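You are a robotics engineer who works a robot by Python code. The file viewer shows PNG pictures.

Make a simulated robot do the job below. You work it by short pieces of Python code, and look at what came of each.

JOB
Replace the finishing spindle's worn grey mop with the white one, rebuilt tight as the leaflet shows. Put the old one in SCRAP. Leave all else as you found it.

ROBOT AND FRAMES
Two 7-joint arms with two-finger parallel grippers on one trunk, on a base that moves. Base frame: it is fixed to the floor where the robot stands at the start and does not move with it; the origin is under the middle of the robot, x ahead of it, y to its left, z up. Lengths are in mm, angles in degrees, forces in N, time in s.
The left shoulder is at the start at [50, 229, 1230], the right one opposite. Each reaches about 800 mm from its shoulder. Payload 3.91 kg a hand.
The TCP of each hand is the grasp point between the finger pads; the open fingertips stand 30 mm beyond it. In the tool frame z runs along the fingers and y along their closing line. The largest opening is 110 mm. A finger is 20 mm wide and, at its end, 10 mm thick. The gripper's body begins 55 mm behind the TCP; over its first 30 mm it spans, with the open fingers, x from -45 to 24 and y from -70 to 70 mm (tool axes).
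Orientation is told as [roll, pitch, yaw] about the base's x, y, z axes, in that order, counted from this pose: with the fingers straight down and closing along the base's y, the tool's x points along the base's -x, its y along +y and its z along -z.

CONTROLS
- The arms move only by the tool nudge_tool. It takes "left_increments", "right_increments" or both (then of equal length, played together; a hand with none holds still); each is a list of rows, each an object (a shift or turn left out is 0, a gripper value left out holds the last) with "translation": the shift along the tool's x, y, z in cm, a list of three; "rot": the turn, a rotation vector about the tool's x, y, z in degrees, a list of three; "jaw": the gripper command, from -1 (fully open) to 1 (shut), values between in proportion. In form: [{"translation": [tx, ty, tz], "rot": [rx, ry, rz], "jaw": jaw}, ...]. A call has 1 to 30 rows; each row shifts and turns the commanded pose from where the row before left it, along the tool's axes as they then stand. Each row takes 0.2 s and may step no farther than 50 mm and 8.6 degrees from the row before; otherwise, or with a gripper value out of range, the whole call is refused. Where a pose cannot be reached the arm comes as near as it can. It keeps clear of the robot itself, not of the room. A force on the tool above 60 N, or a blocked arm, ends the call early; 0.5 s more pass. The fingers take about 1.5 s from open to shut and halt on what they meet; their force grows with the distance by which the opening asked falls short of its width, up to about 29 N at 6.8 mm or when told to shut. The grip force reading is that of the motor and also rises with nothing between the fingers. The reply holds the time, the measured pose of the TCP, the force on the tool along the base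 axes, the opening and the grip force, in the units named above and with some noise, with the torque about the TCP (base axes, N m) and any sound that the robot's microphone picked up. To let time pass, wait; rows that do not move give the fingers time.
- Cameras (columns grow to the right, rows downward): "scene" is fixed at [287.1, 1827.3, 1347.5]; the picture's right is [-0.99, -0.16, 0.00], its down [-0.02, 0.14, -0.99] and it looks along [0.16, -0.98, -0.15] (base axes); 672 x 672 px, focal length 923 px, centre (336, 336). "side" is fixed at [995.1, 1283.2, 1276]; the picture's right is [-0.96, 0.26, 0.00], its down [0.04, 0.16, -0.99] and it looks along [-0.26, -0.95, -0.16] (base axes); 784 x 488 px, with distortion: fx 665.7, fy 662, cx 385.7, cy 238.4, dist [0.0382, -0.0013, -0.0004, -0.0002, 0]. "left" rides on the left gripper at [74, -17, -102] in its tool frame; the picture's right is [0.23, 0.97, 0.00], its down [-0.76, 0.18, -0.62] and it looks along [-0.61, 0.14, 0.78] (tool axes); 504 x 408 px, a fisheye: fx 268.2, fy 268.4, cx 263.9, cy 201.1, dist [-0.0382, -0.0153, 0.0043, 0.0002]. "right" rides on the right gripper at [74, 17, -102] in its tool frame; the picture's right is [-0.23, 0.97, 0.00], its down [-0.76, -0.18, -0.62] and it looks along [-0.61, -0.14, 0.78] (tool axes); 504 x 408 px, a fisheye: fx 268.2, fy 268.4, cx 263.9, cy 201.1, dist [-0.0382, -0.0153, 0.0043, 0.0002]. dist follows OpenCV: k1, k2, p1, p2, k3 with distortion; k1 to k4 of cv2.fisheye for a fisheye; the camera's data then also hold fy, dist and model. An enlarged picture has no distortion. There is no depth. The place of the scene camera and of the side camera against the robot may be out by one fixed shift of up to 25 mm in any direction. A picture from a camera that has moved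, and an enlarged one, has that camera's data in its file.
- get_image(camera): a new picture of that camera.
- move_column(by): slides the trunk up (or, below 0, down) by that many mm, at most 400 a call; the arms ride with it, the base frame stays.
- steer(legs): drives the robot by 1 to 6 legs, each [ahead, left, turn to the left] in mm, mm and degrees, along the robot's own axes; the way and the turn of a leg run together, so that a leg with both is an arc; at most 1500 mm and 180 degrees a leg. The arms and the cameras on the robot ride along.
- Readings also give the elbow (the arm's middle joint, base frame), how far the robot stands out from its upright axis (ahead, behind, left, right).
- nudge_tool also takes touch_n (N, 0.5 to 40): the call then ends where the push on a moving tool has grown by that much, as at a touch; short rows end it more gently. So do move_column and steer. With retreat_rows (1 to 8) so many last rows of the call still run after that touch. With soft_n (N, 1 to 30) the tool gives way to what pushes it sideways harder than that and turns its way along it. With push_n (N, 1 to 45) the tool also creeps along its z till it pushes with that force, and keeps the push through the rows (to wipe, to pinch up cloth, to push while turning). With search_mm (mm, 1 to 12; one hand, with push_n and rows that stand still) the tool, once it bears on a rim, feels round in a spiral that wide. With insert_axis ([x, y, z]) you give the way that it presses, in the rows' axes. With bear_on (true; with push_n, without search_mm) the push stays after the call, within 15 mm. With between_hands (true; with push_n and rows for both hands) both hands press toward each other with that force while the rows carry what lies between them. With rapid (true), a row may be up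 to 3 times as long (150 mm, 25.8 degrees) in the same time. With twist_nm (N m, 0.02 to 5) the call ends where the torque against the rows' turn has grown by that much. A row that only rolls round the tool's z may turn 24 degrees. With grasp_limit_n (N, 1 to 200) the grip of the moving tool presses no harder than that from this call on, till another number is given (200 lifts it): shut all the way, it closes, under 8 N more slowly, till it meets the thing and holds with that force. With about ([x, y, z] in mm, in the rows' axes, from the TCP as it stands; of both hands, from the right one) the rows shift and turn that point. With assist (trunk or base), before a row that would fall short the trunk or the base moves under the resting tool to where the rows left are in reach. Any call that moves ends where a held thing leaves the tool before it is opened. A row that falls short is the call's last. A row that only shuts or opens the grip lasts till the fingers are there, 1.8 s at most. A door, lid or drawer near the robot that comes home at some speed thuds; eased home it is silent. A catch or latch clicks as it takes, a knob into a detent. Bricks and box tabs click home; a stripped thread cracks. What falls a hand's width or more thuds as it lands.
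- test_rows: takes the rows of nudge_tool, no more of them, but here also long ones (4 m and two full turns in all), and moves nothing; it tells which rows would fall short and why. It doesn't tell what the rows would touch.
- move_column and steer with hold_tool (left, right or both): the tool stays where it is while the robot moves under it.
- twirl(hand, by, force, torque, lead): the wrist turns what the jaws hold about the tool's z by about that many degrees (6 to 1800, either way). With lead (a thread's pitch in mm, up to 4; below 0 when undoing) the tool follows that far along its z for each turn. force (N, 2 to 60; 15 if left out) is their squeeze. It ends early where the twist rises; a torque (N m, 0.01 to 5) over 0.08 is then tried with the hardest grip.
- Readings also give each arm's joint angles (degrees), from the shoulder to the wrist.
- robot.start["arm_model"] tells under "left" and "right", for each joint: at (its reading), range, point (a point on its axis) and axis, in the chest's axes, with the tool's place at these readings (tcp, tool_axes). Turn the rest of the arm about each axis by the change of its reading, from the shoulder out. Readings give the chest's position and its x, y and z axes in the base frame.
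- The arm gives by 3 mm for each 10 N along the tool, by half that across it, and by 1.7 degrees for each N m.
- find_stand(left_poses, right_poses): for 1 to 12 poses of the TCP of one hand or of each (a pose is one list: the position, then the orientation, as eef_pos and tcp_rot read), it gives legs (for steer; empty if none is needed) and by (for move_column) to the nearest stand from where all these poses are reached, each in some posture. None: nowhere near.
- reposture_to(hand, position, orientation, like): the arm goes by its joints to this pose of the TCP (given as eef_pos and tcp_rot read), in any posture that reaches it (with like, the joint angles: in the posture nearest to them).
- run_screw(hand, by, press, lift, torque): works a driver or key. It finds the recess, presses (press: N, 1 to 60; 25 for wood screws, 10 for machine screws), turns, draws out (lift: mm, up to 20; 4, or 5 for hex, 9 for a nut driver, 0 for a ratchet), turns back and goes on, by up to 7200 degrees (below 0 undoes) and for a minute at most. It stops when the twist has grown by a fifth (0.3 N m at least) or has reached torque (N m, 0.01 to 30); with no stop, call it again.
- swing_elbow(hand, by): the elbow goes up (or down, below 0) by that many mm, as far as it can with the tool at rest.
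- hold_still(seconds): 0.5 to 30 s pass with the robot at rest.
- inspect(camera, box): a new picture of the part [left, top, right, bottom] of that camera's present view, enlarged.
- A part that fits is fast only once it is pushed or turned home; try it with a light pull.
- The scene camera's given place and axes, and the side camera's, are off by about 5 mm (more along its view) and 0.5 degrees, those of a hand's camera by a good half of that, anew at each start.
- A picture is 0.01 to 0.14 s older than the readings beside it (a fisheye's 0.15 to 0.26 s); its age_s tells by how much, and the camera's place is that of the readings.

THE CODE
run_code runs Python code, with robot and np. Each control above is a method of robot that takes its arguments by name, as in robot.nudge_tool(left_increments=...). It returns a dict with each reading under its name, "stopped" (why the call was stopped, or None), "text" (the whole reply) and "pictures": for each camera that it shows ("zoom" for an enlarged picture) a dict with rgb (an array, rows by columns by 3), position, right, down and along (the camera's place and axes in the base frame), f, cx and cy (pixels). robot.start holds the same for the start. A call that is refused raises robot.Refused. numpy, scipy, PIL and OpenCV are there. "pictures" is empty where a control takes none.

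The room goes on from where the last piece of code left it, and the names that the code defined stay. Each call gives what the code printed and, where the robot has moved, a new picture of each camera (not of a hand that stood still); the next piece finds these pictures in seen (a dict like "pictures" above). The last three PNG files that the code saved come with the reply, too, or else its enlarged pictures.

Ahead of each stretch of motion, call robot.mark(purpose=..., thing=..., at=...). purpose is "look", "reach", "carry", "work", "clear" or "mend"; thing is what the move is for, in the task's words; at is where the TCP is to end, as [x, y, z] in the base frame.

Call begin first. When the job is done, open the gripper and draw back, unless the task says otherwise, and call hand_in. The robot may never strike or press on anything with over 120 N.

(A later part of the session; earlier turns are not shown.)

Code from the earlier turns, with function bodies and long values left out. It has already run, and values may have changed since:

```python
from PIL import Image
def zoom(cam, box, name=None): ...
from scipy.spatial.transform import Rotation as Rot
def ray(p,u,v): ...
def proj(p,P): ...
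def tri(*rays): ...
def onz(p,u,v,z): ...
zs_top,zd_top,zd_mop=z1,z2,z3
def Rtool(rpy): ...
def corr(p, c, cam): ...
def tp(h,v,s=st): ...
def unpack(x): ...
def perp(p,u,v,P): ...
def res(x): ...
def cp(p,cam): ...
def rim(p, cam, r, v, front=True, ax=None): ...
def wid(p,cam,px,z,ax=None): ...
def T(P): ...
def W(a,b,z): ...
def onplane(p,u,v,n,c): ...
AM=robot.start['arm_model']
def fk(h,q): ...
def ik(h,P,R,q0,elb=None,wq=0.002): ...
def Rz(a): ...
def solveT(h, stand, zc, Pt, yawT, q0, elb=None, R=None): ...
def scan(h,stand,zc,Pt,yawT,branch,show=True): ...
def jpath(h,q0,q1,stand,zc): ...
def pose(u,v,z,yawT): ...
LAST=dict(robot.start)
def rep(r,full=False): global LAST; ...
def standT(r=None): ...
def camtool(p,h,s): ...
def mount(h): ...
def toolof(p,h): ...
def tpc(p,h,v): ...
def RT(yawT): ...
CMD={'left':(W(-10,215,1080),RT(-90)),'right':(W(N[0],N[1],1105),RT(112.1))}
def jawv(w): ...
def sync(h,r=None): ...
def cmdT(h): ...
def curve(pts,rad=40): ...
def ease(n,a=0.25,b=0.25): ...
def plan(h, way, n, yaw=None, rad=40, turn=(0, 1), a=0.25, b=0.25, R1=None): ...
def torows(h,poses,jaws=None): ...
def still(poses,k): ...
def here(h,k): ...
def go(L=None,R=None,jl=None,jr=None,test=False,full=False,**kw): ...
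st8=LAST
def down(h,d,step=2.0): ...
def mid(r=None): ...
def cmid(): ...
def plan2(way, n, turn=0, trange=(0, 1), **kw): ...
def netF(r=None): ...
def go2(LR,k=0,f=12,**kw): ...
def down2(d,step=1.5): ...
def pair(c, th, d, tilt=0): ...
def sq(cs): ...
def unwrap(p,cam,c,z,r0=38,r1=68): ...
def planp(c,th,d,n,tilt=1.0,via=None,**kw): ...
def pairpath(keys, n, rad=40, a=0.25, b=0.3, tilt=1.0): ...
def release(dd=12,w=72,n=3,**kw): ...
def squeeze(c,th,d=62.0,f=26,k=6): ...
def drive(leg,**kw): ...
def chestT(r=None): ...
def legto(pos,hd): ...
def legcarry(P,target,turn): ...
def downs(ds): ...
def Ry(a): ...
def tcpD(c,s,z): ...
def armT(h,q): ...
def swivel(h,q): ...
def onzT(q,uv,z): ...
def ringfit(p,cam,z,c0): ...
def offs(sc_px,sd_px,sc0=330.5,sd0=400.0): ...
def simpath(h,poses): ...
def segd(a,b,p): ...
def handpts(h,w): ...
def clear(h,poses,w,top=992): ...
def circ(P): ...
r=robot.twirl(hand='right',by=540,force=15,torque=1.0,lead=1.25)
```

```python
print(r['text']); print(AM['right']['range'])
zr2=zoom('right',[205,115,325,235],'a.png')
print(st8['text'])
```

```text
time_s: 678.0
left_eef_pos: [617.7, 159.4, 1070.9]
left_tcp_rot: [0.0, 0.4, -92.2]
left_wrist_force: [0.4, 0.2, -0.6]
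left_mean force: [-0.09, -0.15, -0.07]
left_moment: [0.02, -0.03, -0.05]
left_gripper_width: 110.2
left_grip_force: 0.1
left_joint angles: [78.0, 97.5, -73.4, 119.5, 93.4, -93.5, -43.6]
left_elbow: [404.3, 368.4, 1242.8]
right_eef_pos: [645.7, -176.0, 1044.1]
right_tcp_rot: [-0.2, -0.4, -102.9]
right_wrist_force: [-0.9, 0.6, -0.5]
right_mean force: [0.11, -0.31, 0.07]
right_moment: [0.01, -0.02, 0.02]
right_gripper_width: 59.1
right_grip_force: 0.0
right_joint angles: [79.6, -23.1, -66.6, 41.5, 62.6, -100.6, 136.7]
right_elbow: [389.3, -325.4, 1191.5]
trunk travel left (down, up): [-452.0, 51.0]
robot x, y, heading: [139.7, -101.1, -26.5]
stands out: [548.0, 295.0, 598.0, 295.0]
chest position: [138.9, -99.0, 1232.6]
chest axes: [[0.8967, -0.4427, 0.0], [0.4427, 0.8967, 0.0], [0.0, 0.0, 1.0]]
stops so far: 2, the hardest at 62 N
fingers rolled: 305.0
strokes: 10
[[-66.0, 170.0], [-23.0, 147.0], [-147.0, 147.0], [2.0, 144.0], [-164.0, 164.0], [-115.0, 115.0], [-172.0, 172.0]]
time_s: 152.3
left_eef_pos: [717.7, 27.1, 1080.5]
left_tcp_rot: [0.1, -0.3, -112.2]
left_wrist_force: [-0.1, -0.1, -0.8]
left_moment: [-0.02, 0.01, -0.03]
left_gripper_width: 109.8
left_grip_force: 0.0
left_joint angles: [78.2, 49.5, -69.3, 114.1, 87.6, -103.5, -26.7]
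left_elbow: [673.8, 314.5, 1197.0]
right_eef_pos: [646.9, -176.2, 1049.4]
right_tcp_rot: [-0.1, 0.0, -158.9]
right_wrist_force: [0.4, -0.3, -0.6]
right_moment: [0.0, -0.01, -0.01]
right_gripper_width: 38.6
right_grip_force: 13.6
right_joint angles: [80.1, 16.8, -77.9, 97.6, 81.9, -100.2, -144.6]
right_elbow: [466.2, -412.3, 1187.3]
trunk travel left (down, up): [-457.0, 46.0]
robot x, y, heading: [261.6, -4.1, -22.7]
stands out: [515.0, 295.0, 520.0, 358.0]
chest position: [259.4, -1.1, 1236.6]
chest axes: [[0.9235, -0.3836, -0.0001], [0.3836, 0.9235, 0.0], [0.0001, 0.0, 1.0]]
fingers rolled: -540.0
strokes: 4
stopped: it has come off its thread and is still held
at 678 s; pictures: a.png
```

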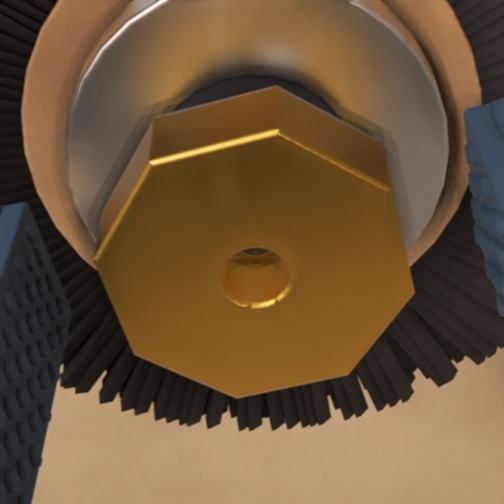

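```python
def octa(p,cs,z):
    N=onzT(cp(p,'right'),cs,z); m=N.mean(0); d=N-m; a=np.arctan2(d[:,1],d[:,0])
    return m,np.linalg.norm(d[:,:2],axis=1).mean().round(2),round(np.degrees(np.angle(np.mean(np.exp(8j*(a-np.pi/8)))))/8,2)
cs=[(150,164),(279,131),(389,189),(414,292),(349,376),(239,398),(134,355),(96,262)]
for z in (1028,1029,1030): print(octa(zr2,cs,z))
zoom('scene',[280,340,350,410],'a.png')
print(cmdT('right'))
R0=CMD['right']
def rolls(h,deg,step=22.5,ramp=True):
    P,R=CMD[h]; n=int(np.ceil(abs(deg)/step))+(2 if ramp else 0)
    w=np.ones(n)
    if ramp: w[0]=w[-1]=0.35; w[1]=w[-2]=0.75
    a=np.cumsum(w)/w.sum()*deg
    return [(P,R@Rot.from_euler('z',x,degrees=True).as_matrix()) for x in a]
t=go(R=rolls('right',-270),test=True)
```

```text
(array([   0.64,    0.95, 1028.  ]), np.float64(20.97), np.float64(12.06))
(array([   0.68,    1.62, 1029.  ]), np.float64(20.79), np.float64(12.06))
(array([   0.71,    2.3 , 1030.  ]), np.float64(20.61), np.float64(12.06))
(array([  -0.62,   -0.15, 1044.1 ]), np.float64(-80.8))
test: every row is in reach
at 678 s; pictures: scene, side, a.png
```

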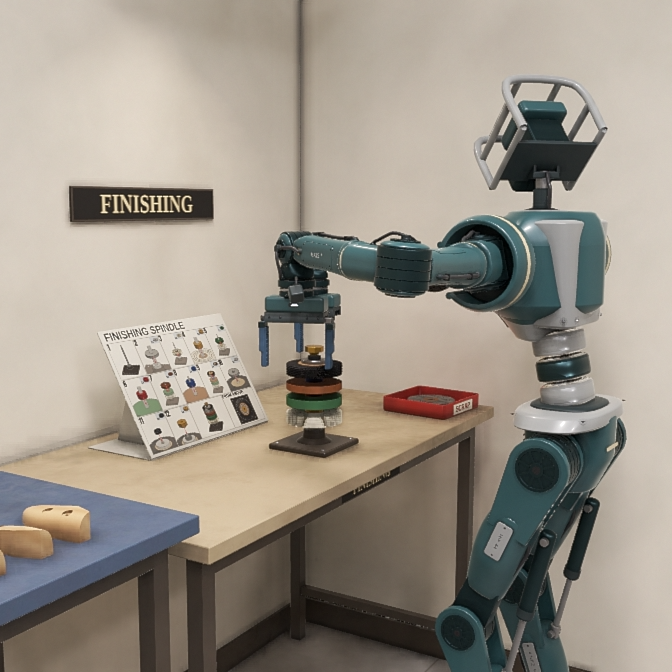

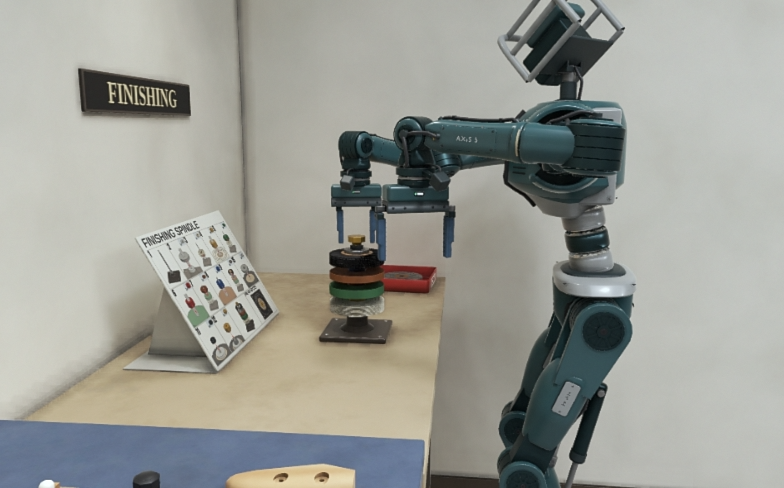

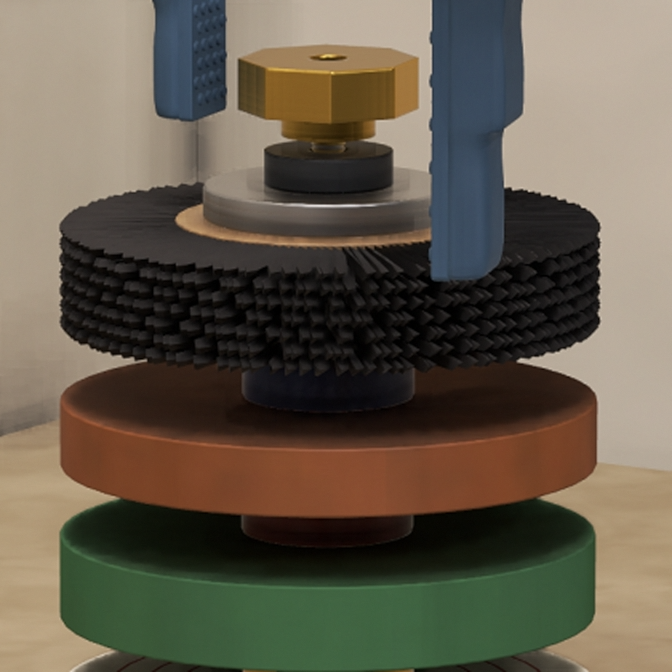

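```python
def stroke(back,fwd,dz=1.0,grip=15,tw=0.25):
    P,R=CMD['right']
    rows=[(P-np.array([0,0,dz]),R)]
    sv=CMD['right']; CMD['right']=rows[0]; rows+=rolls('right',-back,step=23.9); CMD['right']=sv
    r=go(R=rows,jr={0:52})
    if r['stopped']: return r
    r=go(R=here('right',1),jr={0:0},grasp_limit_n=grip)
    if r['stopped'] or not 37<r['right_gripper_width']<40.5: print('odd grip'); return r
    if fwd: r=go(R=rolls('right',fwd,step=23.9),twist_nm=tw)
    return r
_rep=rep
def rep(r,full=False):
    global LAST
    if 'left_eef_pos' in r: LAST=r
    h='right'; rot=np.array(r[h+'_tcp_rot']); F=Rz(22.1)@np.array(r[h+'_wrist_force']); M=Rz(22.1)@np.array(r[h+'_moment'])
    print('t',r.get('time_s'),r['stopped'],'| T',T(r[h+'_eef_pos']),rot[:2],'yawT',round((rot[2]+22.1+180)%360-180,1),'F',F.round(1),'M',M,'w',r[h+'_gripper_width'],'g',r[h+'_grip_force'],'q',np.round(r[h+'_joint angles']).astype(int))
    known=('time_s','left','right','trunk','robot x','stands','chest','stop','text','pictures')
    for k,v in r.items():
        if not k.startswith(known): print('   ',k,':',v)
r=stroke(272.9,296,dz=1.0)
za=zoom('scene',[280,340,350,410],'a.png'); zr2=zoom('right',[205,115,325,235],'b.png')
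```

```text
t 681.5 None | T [   0.62    0.24 1043.  ] [ 0.4 -0.4] yawT -167.5 F [-0.6 -0.3 -0.9] M [-0.04  0.01  0.04] w 51.9 g 0.1 q [  85  -22  -78   41   77  -96 -135]
t 682.4 None | T [   0.47    0.62 1043.1 ] [ 0.3 -0.3] yawT -167.6 F [2.8 2.2 0.1] M [ 0.03 -0.03 -0.06] w 38.7 g 14.5 q [  85  -22  -78   41   77  -96 -135]
t 685.8 None | T [  -0.4     0.91 1042.1 ] [-0.1 -0.2] yawT -103.9 F [-3.2  2.4  0.1] M [ 0.06 -0.17  0.  ] w 38.5 g 13.6 q [  78  -24  -64   41   59 -101  159]
at 686 s; pictures: scene, right, side, a.png, b.png
```

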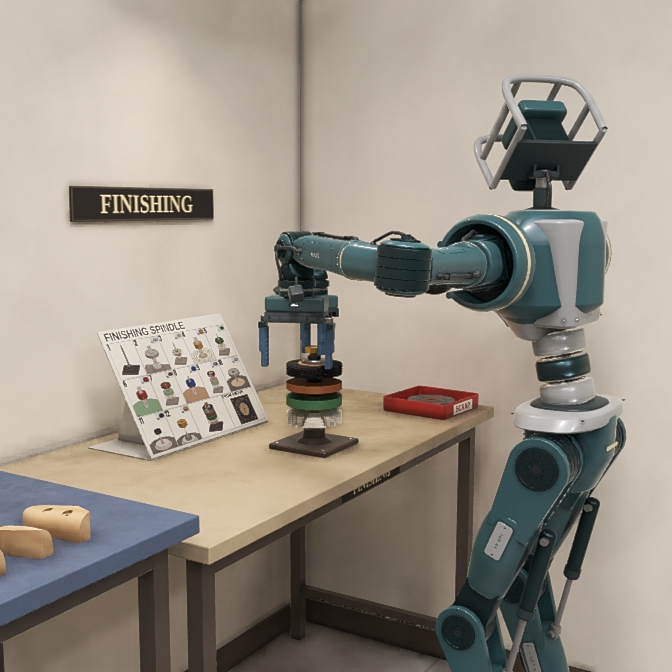

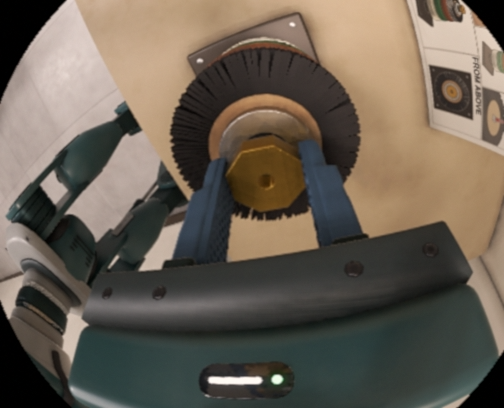

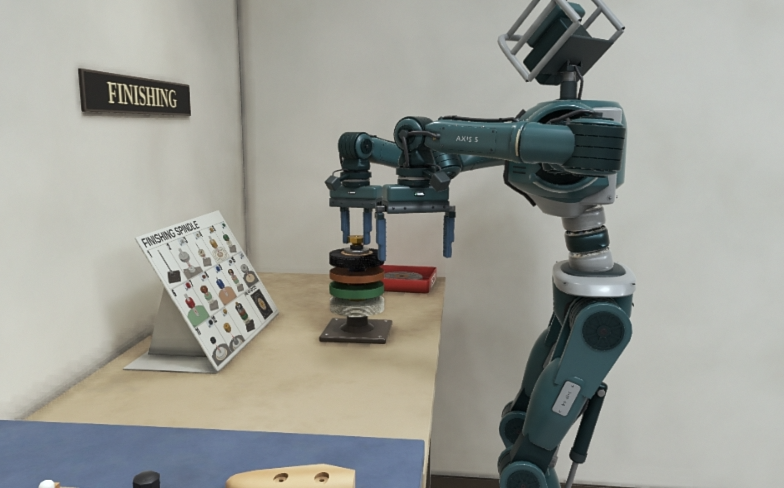

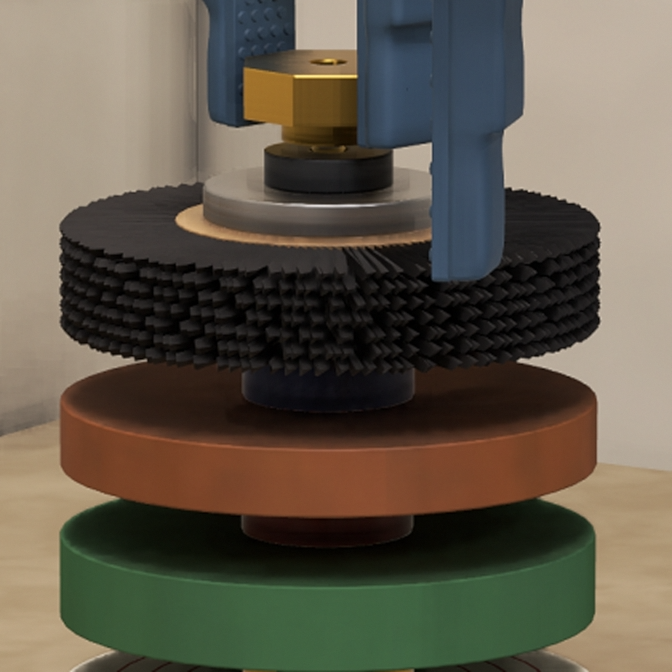

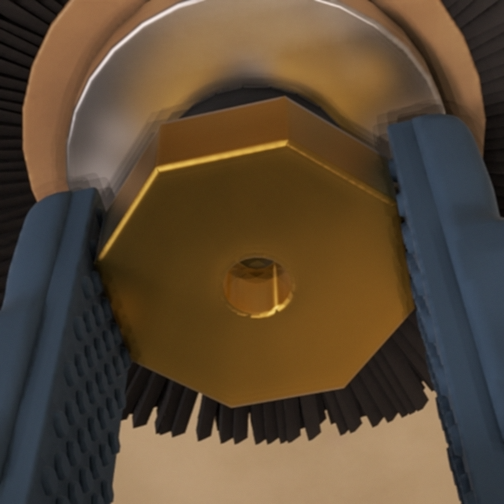

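```python
def stroke(back,fwd,dz=1.1,grip=15,tw=0.25):
    P,R=CMD['right']
    rows=[(P,R),(P-np.array([0,0,dz]),R)]
    sv=CMD['right']; CMD['right']=rows[-1]; rows+=rolls('right',-back,step=23.9); CMD['right']=sv
    r=go(R=rows,jr={0:52})
    if r['stopped']: return r
    r=go(R=here('right',1),jr={0:0},grasp_limit_n=grip)
    if r['stopped'] or not 37<r['right_gripper_width']<40.5: print('odd grip'); r['stopped']='odd'; return r
    if fwd: r=go(R=rolls('right',fwd,step=23.9),twist_nm=tw)
    return r
r=stroke(315,315)
za=zoom('scene',[280,340,350,410],'a.png')
if not r['stopped'] and abs(r['right_moment'][2])<0.15:
    r=stroke(315,315)
za=zoom('scene',[280,340,350,410],'b.png'); zb=zoom('side',[337,226,377,251],'c.png')
```

```text
t 690.4 None | T [  -0.88    0.5  1041.  ] [ 0.3 -0.4] yawT -148.6 F [0.1 0.3 0. ] M [-0.04 -0.05  0.03] w 52.7 g 0.1 q [  85  -21  -81   41   79  -94 -154]
t 691.5 None | T [  -0.92    0.59 1041.  ] [ 0.2 -0.3] yawT -148.8 F [0.1 0.2 0.8] M [-0.06 -0.02 -0.03] w 38.6 g 14.0 q [  85  -21  -81   42   79  -94 -153]
t 695.1 None | T [   0.88    0.13 1040.8 ] [-0.3 -0.1] yawT -103.4 F [-1.2  1.9 -0.4] M [-0.01  0.01  0.11] w 38.6 g 14.5 q [  79  -22  -68   42   64 -100  160]
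t 699.3 None | T [   1.09    0.43 1040.5 ] [ 0.1 -0.2] yawT -148.6 F [ 0.2 -0.3  0.1] M [0.03 0.   0.  ] w 52.7 g 0.2 q [  85  -21  -80   41   78  -94 -154]
t 700.2 None | T [   1.12    0.34 1040.5 ] [ 0.1 -0.2] yawT -148.6 F [-0.1 -0.7  0.6] M [-0.    0.03  0.03] w 39.0 g 14.6 q [  85  -21  -80   41   78  -94 -154]
t 703.8 None | T [  -0.2     1.21 1039.6 ] [-0.1 -0.2] yawT -103.5 F [-1.5  0.9  0.2] M [-0.01 -0.02  0.03] w 38.4 g 13.7 q [  79  -23  -67   42   63 -100  160]
at 704 s; pictures: scene, side, a.png, b.png, c.png
```

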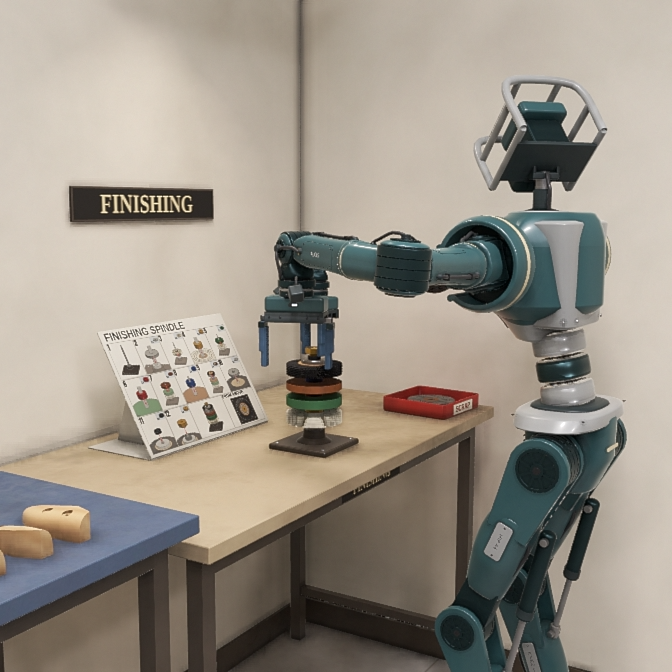

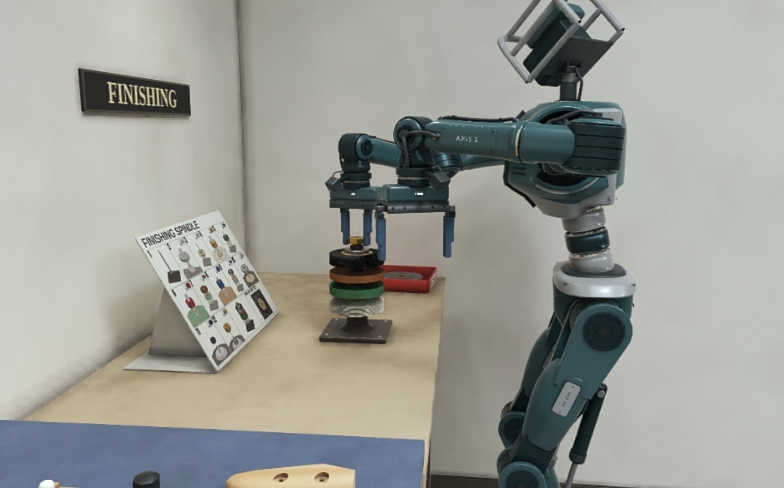

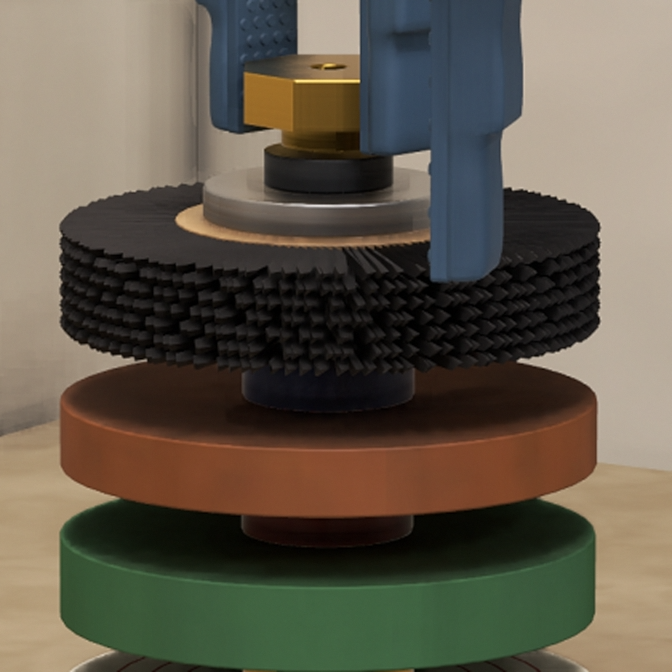

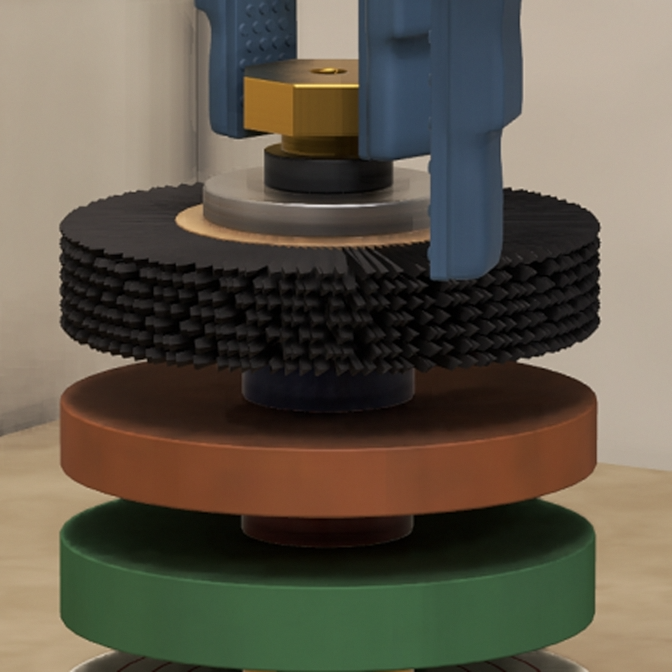

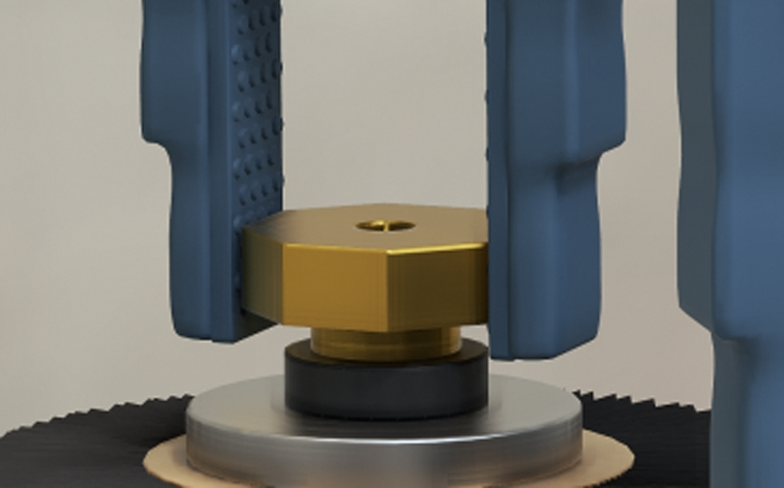

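```python
r=stroke(315,0,dz=0.3,grip=200)
def turnslow(deg,step,tw):
    r=go(R=rolls('right',deg,step=step,ramp=False),twist_nm=tw)
    if r['stopped']: sync('right')
    return r
if not r['stopped']:
    r=turnslow(180,6,0.3)
za=zoom('scene',[280,340,350,410],'b.png'); zb=zoom('side',[337,226,377,251],'c.png')
```

```text
t 708.0 None | T [   0.16   -0.48 1040.2 ] [ 0.2 -0.3] yawT -148.6 F [-1.2  0.3  0.3] M [ 0.01 -0.02  0.02] w 51.4 g 0.1 q [  86  -21  -83   42   81  -94 -153]
t 709.0 None | T [  -0.99    0.24 1040.5 ] [ 0.1 -0.2] yawT -148.6 F [-2.1  2.6 -0.4] M [-0.01 -0.01 -0.03] w 38.7 g 29.0 q [  86  -21  -82   42   81  -94 -153]
t 715.5 None | T [   0.36    0.89 1040.3 ] [0.1 0.1] yawT 31.2 F [-1.2  2.2  0.2] M [-0.04  0.06  0.17] w 38.7 g 28.4 q [ 82 -22 -74  42  72 -97  26]
at 715 s; pictures: scene, right, side, b.png, c.png
```

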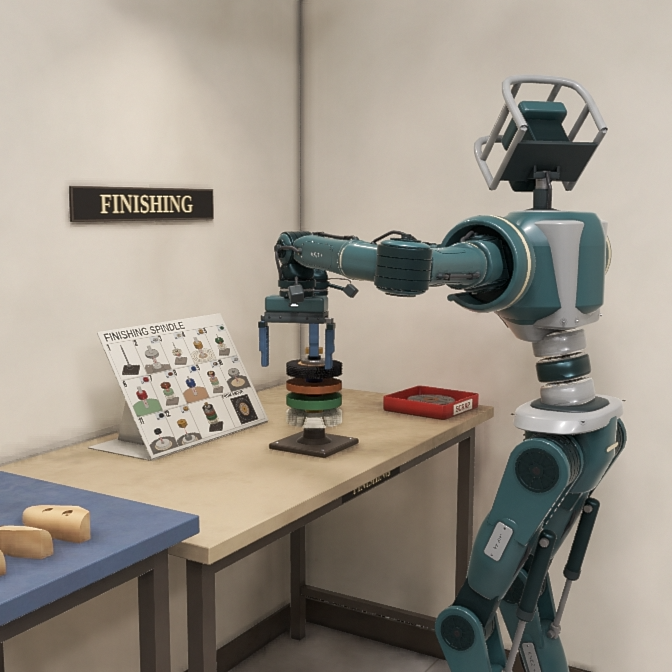

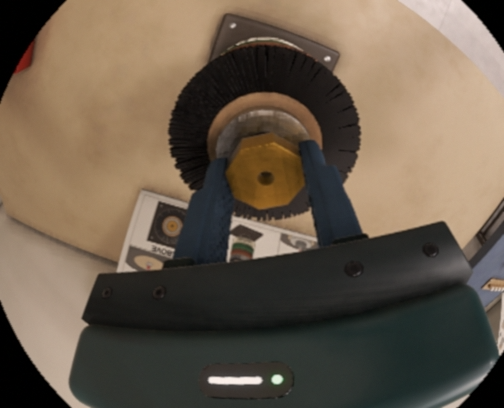

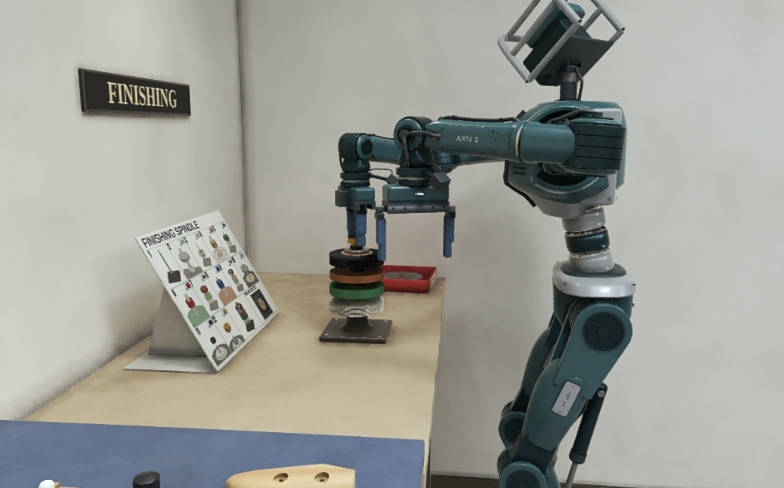

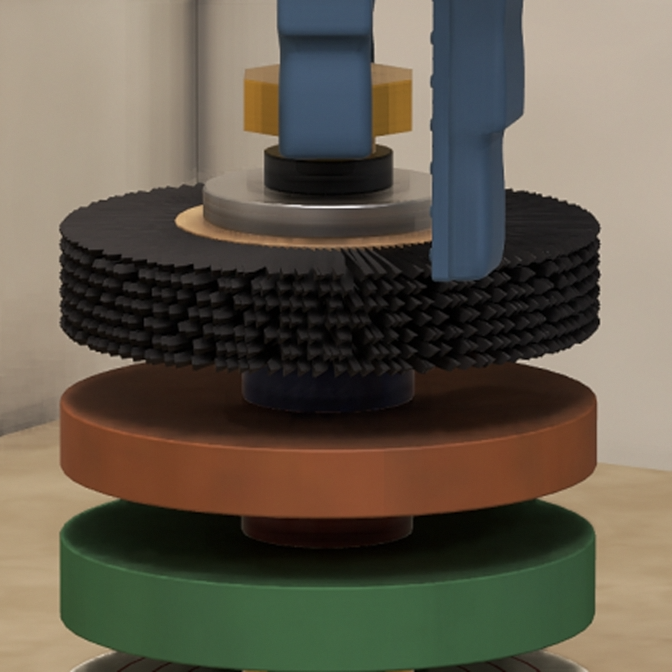

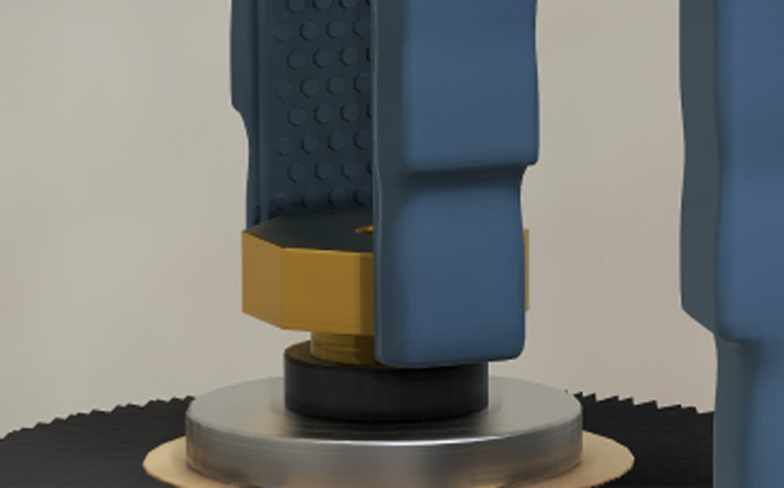

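```python
r=turnslow(90,3,0.6)
print(r['text'])
zb=zoom('side',[337,226,377,251],'c.png')
```

```text
t 721.9 None | T [   0.19    0.5  1040.  ] [-0.2  0.1] yawT -58.3 F [0.1 0.5 0.4] M [-0.21  0.12  0.31] w 38.7 g 29.3 q [ 80 -22 -70  42  66 -98 115]
time_s: 721.9
left_eef_pos: [617.8, 159.3, 1070.9]
left_tcp_rot: [0.0, 0.4, -92.2]
left_wrist_force: [0.7, -1.1, 0.7]
left_moment: [0.01, -0.03, 0.0]
left_gripper_width: 110.2
left_grip_force: 0.1
left_joint angles: [80.7, 97.4, -76.5, 119.6, 92.9, -93.4, -43.6]
left_elbow: [404.8, 367.6, 1245.6]
right_eef_pos: [646.7, -175.7, 1040.0]
right_tcp_rot: [-0.2, 0.1, -80.4]
right_wrist_force: [0.3, 0.4, 0.4]
right_moment: [-0.15, 0.19, 0.31]
right_gripper_width: 38.7
right_grip_force: 29.3
right_joint angles: [80.1, -22.1, -70.2, 42.1, 66.3, -98.4, 114.8]
right_elbow: [391.7, -329.3, 1194.6]
right joints allow a turn about the tool's z of: [50.0, -280.0]
trunk travel left (down, up): [-454.0, 49.0]
robot x, y, heading: [139.7, -101.1, -26.5]
stands out: [548.0, 295.0, 598.0, 295.0]
chest position: [139.0, -99.0, 1235.7]
chest axes: [[0.8967, -0.4427, 0.0], [0.4427, 0.8967, 0.0], [0.0, 0.0, 1.0]]
stops so far: 2, the hardest at 62 N
at 722 s; pictures: scene, right, side, c.png
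```

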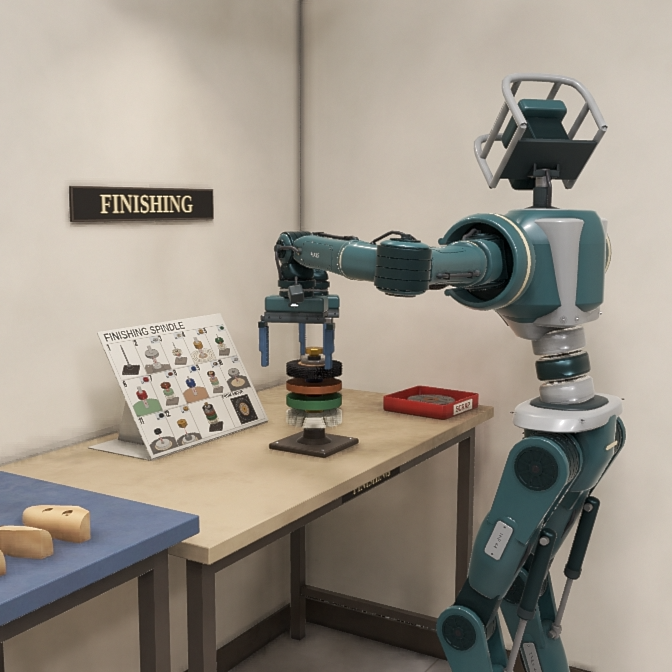

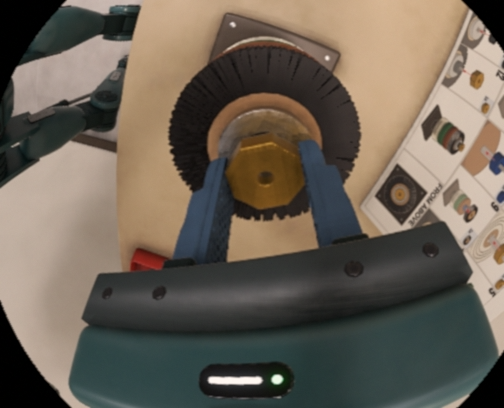

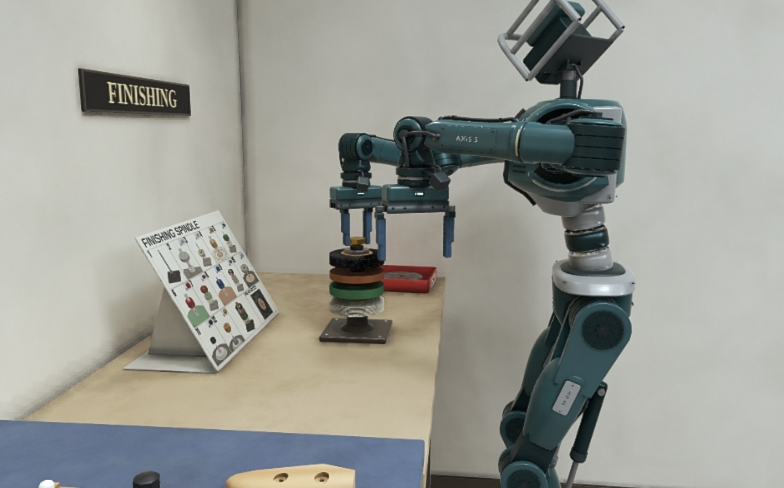

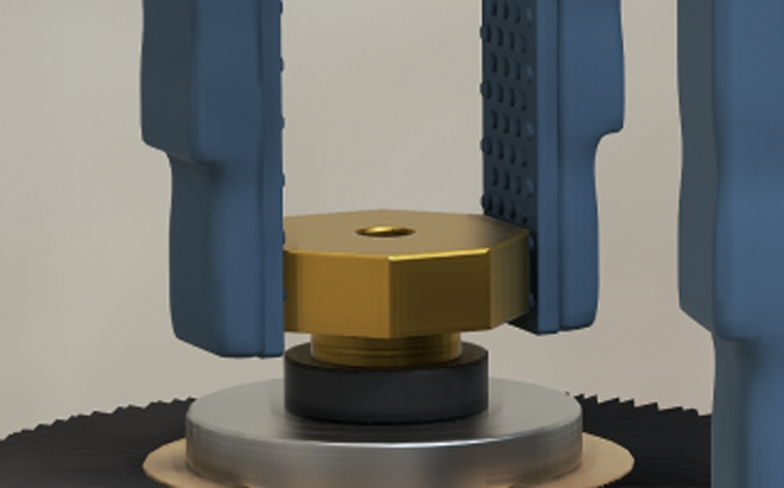

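```python
za=zoom('scene',[280,340,350,410],'a.png')
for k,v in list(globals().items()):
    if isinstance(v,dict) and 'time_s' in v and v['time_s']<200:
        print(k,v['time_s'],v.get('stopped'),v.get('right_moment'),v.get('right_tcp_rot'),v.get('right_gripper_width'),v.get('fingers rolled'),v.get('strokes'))
names=[]
for k,v in list(globals().items()):
    if isinstance(v,dict) and 'rgb' in v: names.append((k,round(float(v['f'])),np.round(v['position']).tolist()))
print(names)
import os; print([f for f in os.listdir('.') if f.endswith('.png')])
```

```text
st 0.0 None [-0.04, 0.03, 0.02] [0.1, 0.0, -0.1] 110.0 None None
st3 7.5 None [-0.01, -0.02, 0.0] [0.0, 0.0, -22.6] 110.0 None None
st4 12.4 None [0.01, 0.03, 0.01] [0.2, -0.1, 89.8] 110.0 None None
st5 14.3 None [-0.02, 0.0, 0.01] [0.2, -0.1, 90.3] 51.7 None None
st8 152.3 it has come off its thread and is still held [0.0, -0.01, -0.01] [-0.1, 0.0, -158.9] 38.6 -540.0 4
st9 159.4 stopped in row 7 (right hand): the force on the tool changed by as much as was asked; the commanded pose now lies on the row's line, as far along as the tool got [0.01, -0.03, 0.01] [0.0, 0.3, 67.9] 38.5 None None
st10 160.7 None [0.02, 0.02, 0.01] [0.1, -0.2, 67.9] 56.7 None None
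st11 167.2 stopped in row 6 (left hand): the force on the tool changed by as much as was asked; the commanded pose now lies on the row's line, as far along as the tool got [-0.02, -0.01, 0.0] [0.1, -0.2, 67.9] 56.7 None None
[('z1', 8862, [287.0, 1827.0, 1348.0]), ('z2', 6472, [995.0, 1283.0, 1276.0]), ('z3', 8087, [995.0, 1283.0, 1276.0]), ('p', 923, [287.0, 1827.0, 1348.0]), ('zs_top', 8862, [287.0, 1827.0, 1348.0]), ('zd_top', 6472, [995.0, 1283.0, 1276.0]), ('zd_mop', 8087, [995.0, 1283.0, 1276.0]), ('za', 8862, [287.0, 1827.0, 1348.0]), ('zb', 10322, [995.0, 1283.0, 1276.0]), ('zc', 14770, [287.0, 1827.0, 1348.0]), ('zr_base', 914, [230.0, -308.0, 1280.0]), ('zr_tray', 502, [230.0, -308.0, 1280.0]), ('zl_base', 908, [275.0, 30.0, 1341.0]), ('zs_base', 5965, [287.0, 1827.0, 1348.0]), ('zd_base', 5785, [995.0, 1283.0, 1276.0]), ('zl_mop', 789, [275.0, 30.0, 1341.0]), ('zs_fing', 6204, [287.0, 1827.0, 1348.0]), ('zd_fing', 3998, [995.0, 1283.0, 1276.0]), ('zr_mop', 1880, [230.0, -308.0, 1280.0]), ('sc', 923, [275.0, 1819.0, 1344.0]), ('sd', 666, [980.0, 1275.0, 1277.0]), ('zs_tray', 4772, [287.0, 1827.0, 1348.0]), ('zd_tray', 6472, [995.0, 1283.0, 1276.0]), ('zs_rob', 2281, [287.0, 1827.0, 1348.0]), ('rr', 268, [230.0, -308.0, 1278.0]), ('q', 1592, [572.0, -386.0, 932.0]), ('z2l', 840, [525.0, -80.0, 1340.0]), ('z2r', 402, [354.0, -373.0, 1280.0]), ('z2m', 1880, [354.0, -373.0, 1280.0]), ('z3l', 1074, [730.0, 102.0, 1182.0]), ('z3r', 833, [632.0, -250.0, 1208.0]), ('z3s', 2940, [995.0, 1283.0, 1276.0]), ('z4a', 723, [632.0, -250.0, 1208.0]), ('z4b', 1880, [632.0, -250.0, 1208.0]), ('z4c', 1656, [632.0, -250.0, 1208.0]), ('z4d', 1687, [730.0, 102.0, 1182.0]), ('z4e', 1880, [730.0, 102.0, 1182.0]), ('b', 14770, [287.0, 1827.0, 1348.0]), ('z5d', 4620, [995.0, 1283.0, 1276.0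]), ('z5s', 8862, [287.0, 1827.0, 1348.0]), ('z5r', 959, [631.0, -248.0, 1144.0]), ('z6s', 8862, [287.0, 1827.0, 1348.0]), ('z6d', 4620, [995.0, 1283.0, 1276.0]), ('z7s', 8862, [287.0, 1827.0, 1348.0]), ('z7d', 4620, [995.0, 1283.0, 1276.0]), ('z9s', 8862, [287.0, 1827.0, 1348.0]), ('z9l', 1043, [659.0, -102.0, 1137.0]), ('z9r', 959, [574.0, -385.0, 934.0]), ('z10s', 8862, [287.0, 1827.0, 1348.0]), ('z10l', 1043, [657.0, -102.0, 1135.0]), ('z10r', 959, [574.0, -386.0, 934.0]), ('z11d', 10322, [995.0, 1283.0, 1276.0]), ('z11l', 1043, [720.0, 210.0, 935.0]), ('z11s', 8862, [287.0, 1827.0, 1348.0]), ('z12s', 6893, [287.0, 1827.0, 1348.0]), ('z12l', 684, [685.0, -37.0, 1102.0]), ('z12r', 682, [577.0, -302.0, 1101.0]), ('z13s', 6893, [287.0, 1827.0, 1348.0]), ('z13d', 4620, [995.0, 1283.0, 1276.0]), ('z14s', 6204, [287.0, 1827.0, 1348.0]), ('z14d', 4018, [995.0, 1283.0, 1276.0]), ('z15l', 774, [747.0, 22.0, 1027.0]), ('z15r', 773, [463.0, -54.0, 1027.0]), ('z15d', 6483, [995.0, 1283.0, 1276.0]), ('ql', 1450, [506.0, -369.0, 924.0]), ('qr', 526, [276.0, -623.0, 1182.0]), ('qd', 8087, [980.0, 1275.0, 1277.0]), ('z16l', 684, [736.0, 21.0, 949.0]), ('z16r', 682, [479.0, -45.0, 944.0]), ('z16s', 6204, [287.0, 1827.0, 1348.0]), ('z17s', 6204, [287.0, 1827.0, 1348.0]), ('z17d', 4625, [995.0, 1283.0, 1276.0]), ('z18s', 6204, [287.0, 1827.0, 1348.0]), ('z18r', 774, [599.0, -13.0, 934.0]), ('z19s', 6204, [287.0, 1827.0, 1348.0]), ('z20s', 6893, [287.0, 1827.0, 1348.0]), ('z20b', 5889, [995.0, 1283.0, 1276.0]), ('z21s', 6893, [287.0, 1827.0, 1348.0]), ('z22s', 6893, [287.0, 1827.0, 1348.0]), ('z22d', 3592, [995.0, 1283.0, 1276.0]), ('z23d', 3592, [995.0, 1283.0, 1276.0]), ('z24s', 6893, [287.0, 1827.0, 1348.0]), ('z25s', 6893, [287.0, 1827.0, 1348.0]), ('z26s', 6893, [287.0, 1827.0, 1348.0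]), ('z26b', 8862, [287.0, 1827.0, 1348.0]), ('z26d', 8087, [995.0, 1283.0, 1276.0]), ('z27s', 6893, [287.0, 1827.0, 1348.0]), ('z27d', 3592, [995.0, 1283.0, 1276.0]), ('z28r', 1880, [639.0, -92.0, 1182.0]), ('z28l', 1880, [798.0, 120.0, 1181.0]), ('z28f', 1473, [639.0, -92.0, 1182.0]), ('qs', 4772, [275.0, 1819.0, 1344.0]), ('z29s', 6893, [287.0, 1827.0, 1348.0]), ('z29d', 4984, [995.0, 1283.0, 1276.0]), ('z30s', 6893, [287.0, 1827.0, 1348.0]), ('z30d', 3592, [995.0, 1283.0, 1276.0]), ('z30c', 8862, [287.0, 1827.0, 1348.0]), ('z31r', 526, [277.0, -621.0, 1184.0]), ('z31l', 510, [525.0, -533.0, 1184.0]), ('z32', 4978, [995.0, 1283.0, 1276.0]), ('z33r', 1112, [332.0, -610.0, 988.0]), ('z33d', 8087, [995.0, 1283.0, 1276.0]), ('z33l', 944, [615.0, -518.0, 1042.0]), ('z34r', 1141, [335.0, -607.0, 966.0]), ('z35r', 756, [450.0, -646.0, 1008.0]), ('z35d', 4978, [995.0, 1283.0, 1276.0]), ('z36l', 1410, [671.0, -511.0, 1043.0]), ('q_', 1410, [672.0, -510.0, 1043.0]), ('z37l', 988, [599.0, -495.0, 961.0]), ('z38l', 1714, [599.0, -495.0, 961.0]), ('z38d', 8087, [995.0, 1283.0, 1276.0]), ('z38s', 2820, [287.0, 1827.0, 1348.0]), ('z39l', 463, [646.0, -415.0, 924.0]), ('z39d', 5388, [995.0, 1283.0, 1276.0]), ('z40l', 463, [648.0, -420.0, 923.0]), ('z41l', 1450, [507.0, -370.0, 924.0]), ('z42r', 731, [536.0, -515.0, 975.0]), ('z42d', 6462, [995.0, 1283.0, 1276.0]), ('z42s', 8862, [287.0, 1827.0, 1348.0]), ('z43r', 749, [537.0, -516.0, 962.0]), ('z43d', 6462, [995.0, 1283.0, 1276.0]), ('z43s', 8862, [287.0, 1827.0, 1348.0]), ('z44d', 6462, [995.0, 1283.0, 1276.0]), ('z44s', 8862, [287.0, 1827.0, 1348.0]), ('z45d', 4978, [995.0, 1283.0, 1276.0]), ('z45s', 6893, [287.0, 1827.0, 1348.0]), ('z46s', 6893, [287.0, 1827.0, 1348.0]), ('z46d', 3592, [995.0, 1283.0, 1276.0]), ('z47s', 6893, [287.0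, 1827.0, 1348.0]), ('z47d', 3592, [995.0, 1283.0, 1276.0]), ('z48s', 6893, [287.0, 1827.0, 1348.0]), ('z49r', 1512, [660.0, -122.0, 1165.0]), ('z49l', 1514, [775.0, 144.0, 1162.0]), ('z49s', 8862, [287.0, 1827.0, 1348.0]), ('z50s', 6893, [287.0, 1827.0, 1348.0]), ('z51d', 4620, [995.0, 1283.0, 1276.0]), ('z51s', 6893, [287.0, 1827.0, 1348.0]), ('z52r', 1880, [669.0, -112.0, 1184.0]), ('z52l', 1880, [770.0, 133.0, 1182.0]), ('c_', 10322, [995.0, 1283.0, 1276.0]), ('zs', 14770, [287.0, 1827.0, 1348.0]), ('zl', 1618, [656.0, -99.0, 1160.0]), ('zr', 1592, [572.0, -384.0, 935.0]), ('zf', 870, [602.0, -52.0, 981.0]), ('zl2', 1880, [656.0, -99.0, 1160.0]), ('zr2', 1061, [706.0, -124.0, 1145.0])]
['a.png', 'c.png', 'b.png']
at 722 s; pictures: a.png
```

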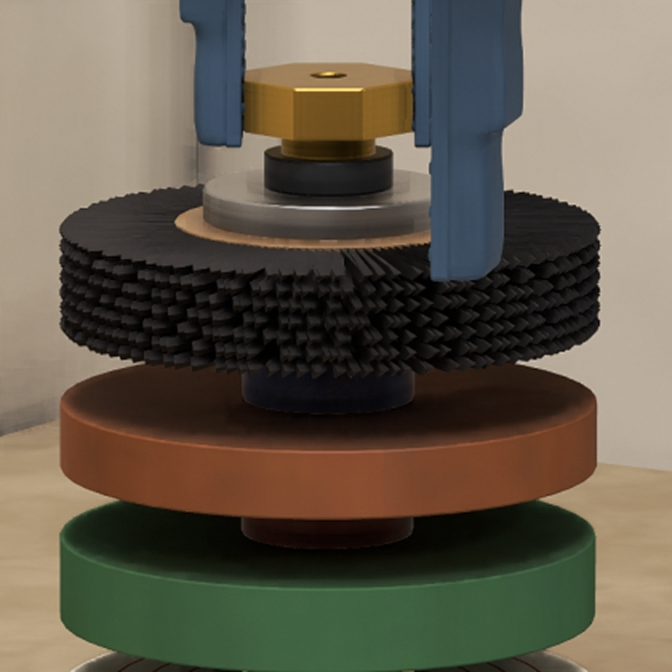

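```python
A=zs_top['rgb']; B=za['rgb']
print(np.round(zs_top['along'],5),np.round(za['along'],5))
im=np.concatenate([A[30:420,160:330],B[30:420,160:330]],1)
im2=np.concatenate([A[30:420,160:330],B[30:420,330:500]],1)
Image.fromarray(im2).resize((680,780),Image.LANCZOS).save('a.png')
Image.fromarray(A).save('b.png')
for nm,I in (('orig',A),('now',B)):
    g=I[:,300:350].astype(float).mean((1,2)); d=np.abs(np.diff(g))
    from scipy.signal import find_peaks
    pk,_=find_peaks(d,height=5); print(nm,[(round(float((np.arange(p-1,p+2)*d[p-1:p+2]).sum()/d[p-1:p+2].sum()),1)) for p in pk])
```

```text
[ 0.16 -0.98 -0.15] [ 0.16 -0.98 -0.15]
orig [61.2, 73.6, 76.3, 86.8, 89.3, 138.8, 157.8, 160.8, 192.2, 194.9, 205.2, 208.2, 210.7, 224.9, 238.9, 243.2, 247.0, 274.2, 306.8, 354.8, 412.0, 448.5, 451.7, 517.1, 547.9, 587.0, 589.7]
now [61.9, 73.9, 77.0, 87.2, 90.3, 139.2, 155.7, 158.7, 161.8, 192.8, 195.8, 205.7, 208.7, 224.9, 238.9, 244.9, 247.3, 274.3, 290.8, 449.9, 452.1, 518.8, 548.0, 578.1, 587.1, 589.9]
at 722 s; pictures: a.png, b.png
```

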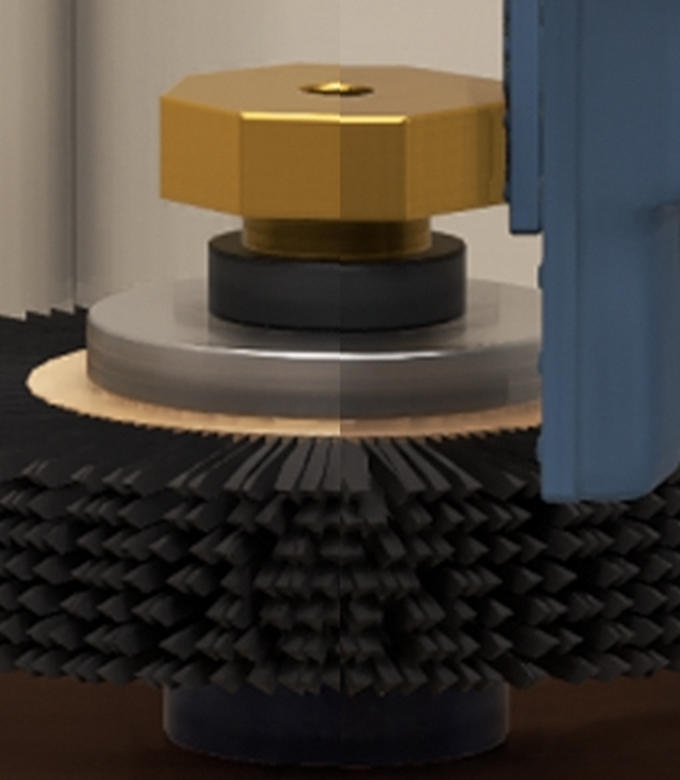

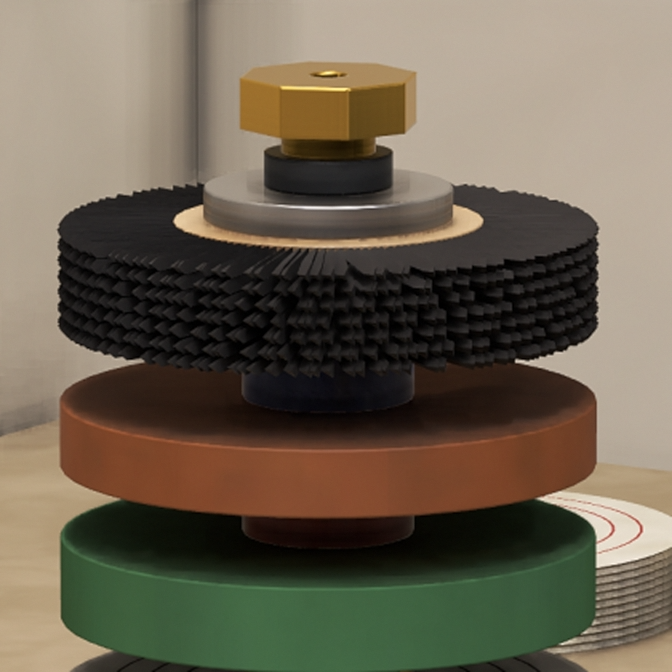

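```python
r=go(R=still(rolls('right',45,step=3,ramp=False),3),twist_nm=0.25)
if r['stopped']: sync('right')
print([l for l in r['text'].split('\n') if 'moment' in l or 'sound' in l or 'hear' in l or 'mean' in l])
za=zoom('scene',[280,340,350,410],'a.png')
```

```text
t 726.9 stopped in row 15 (right hand): the torque grew by the amount asked; the commanded pose is now the measured one | T [   0.01    0.43 1039.9 ] [0. 0.] yawT -99.9 F [-0.3  0.2 -0.2] M [ 0.11  0.07 -0.27] w 38.7 g 29.2 q [ 80 -22 -69  42  65 -99 156]
['left_moment: [-0.03, 0.01, 0.0]', 'right_moment: [0.13, 0.02, -0.27]']
at 727 s; pictures: scene, right, side, a.png
```

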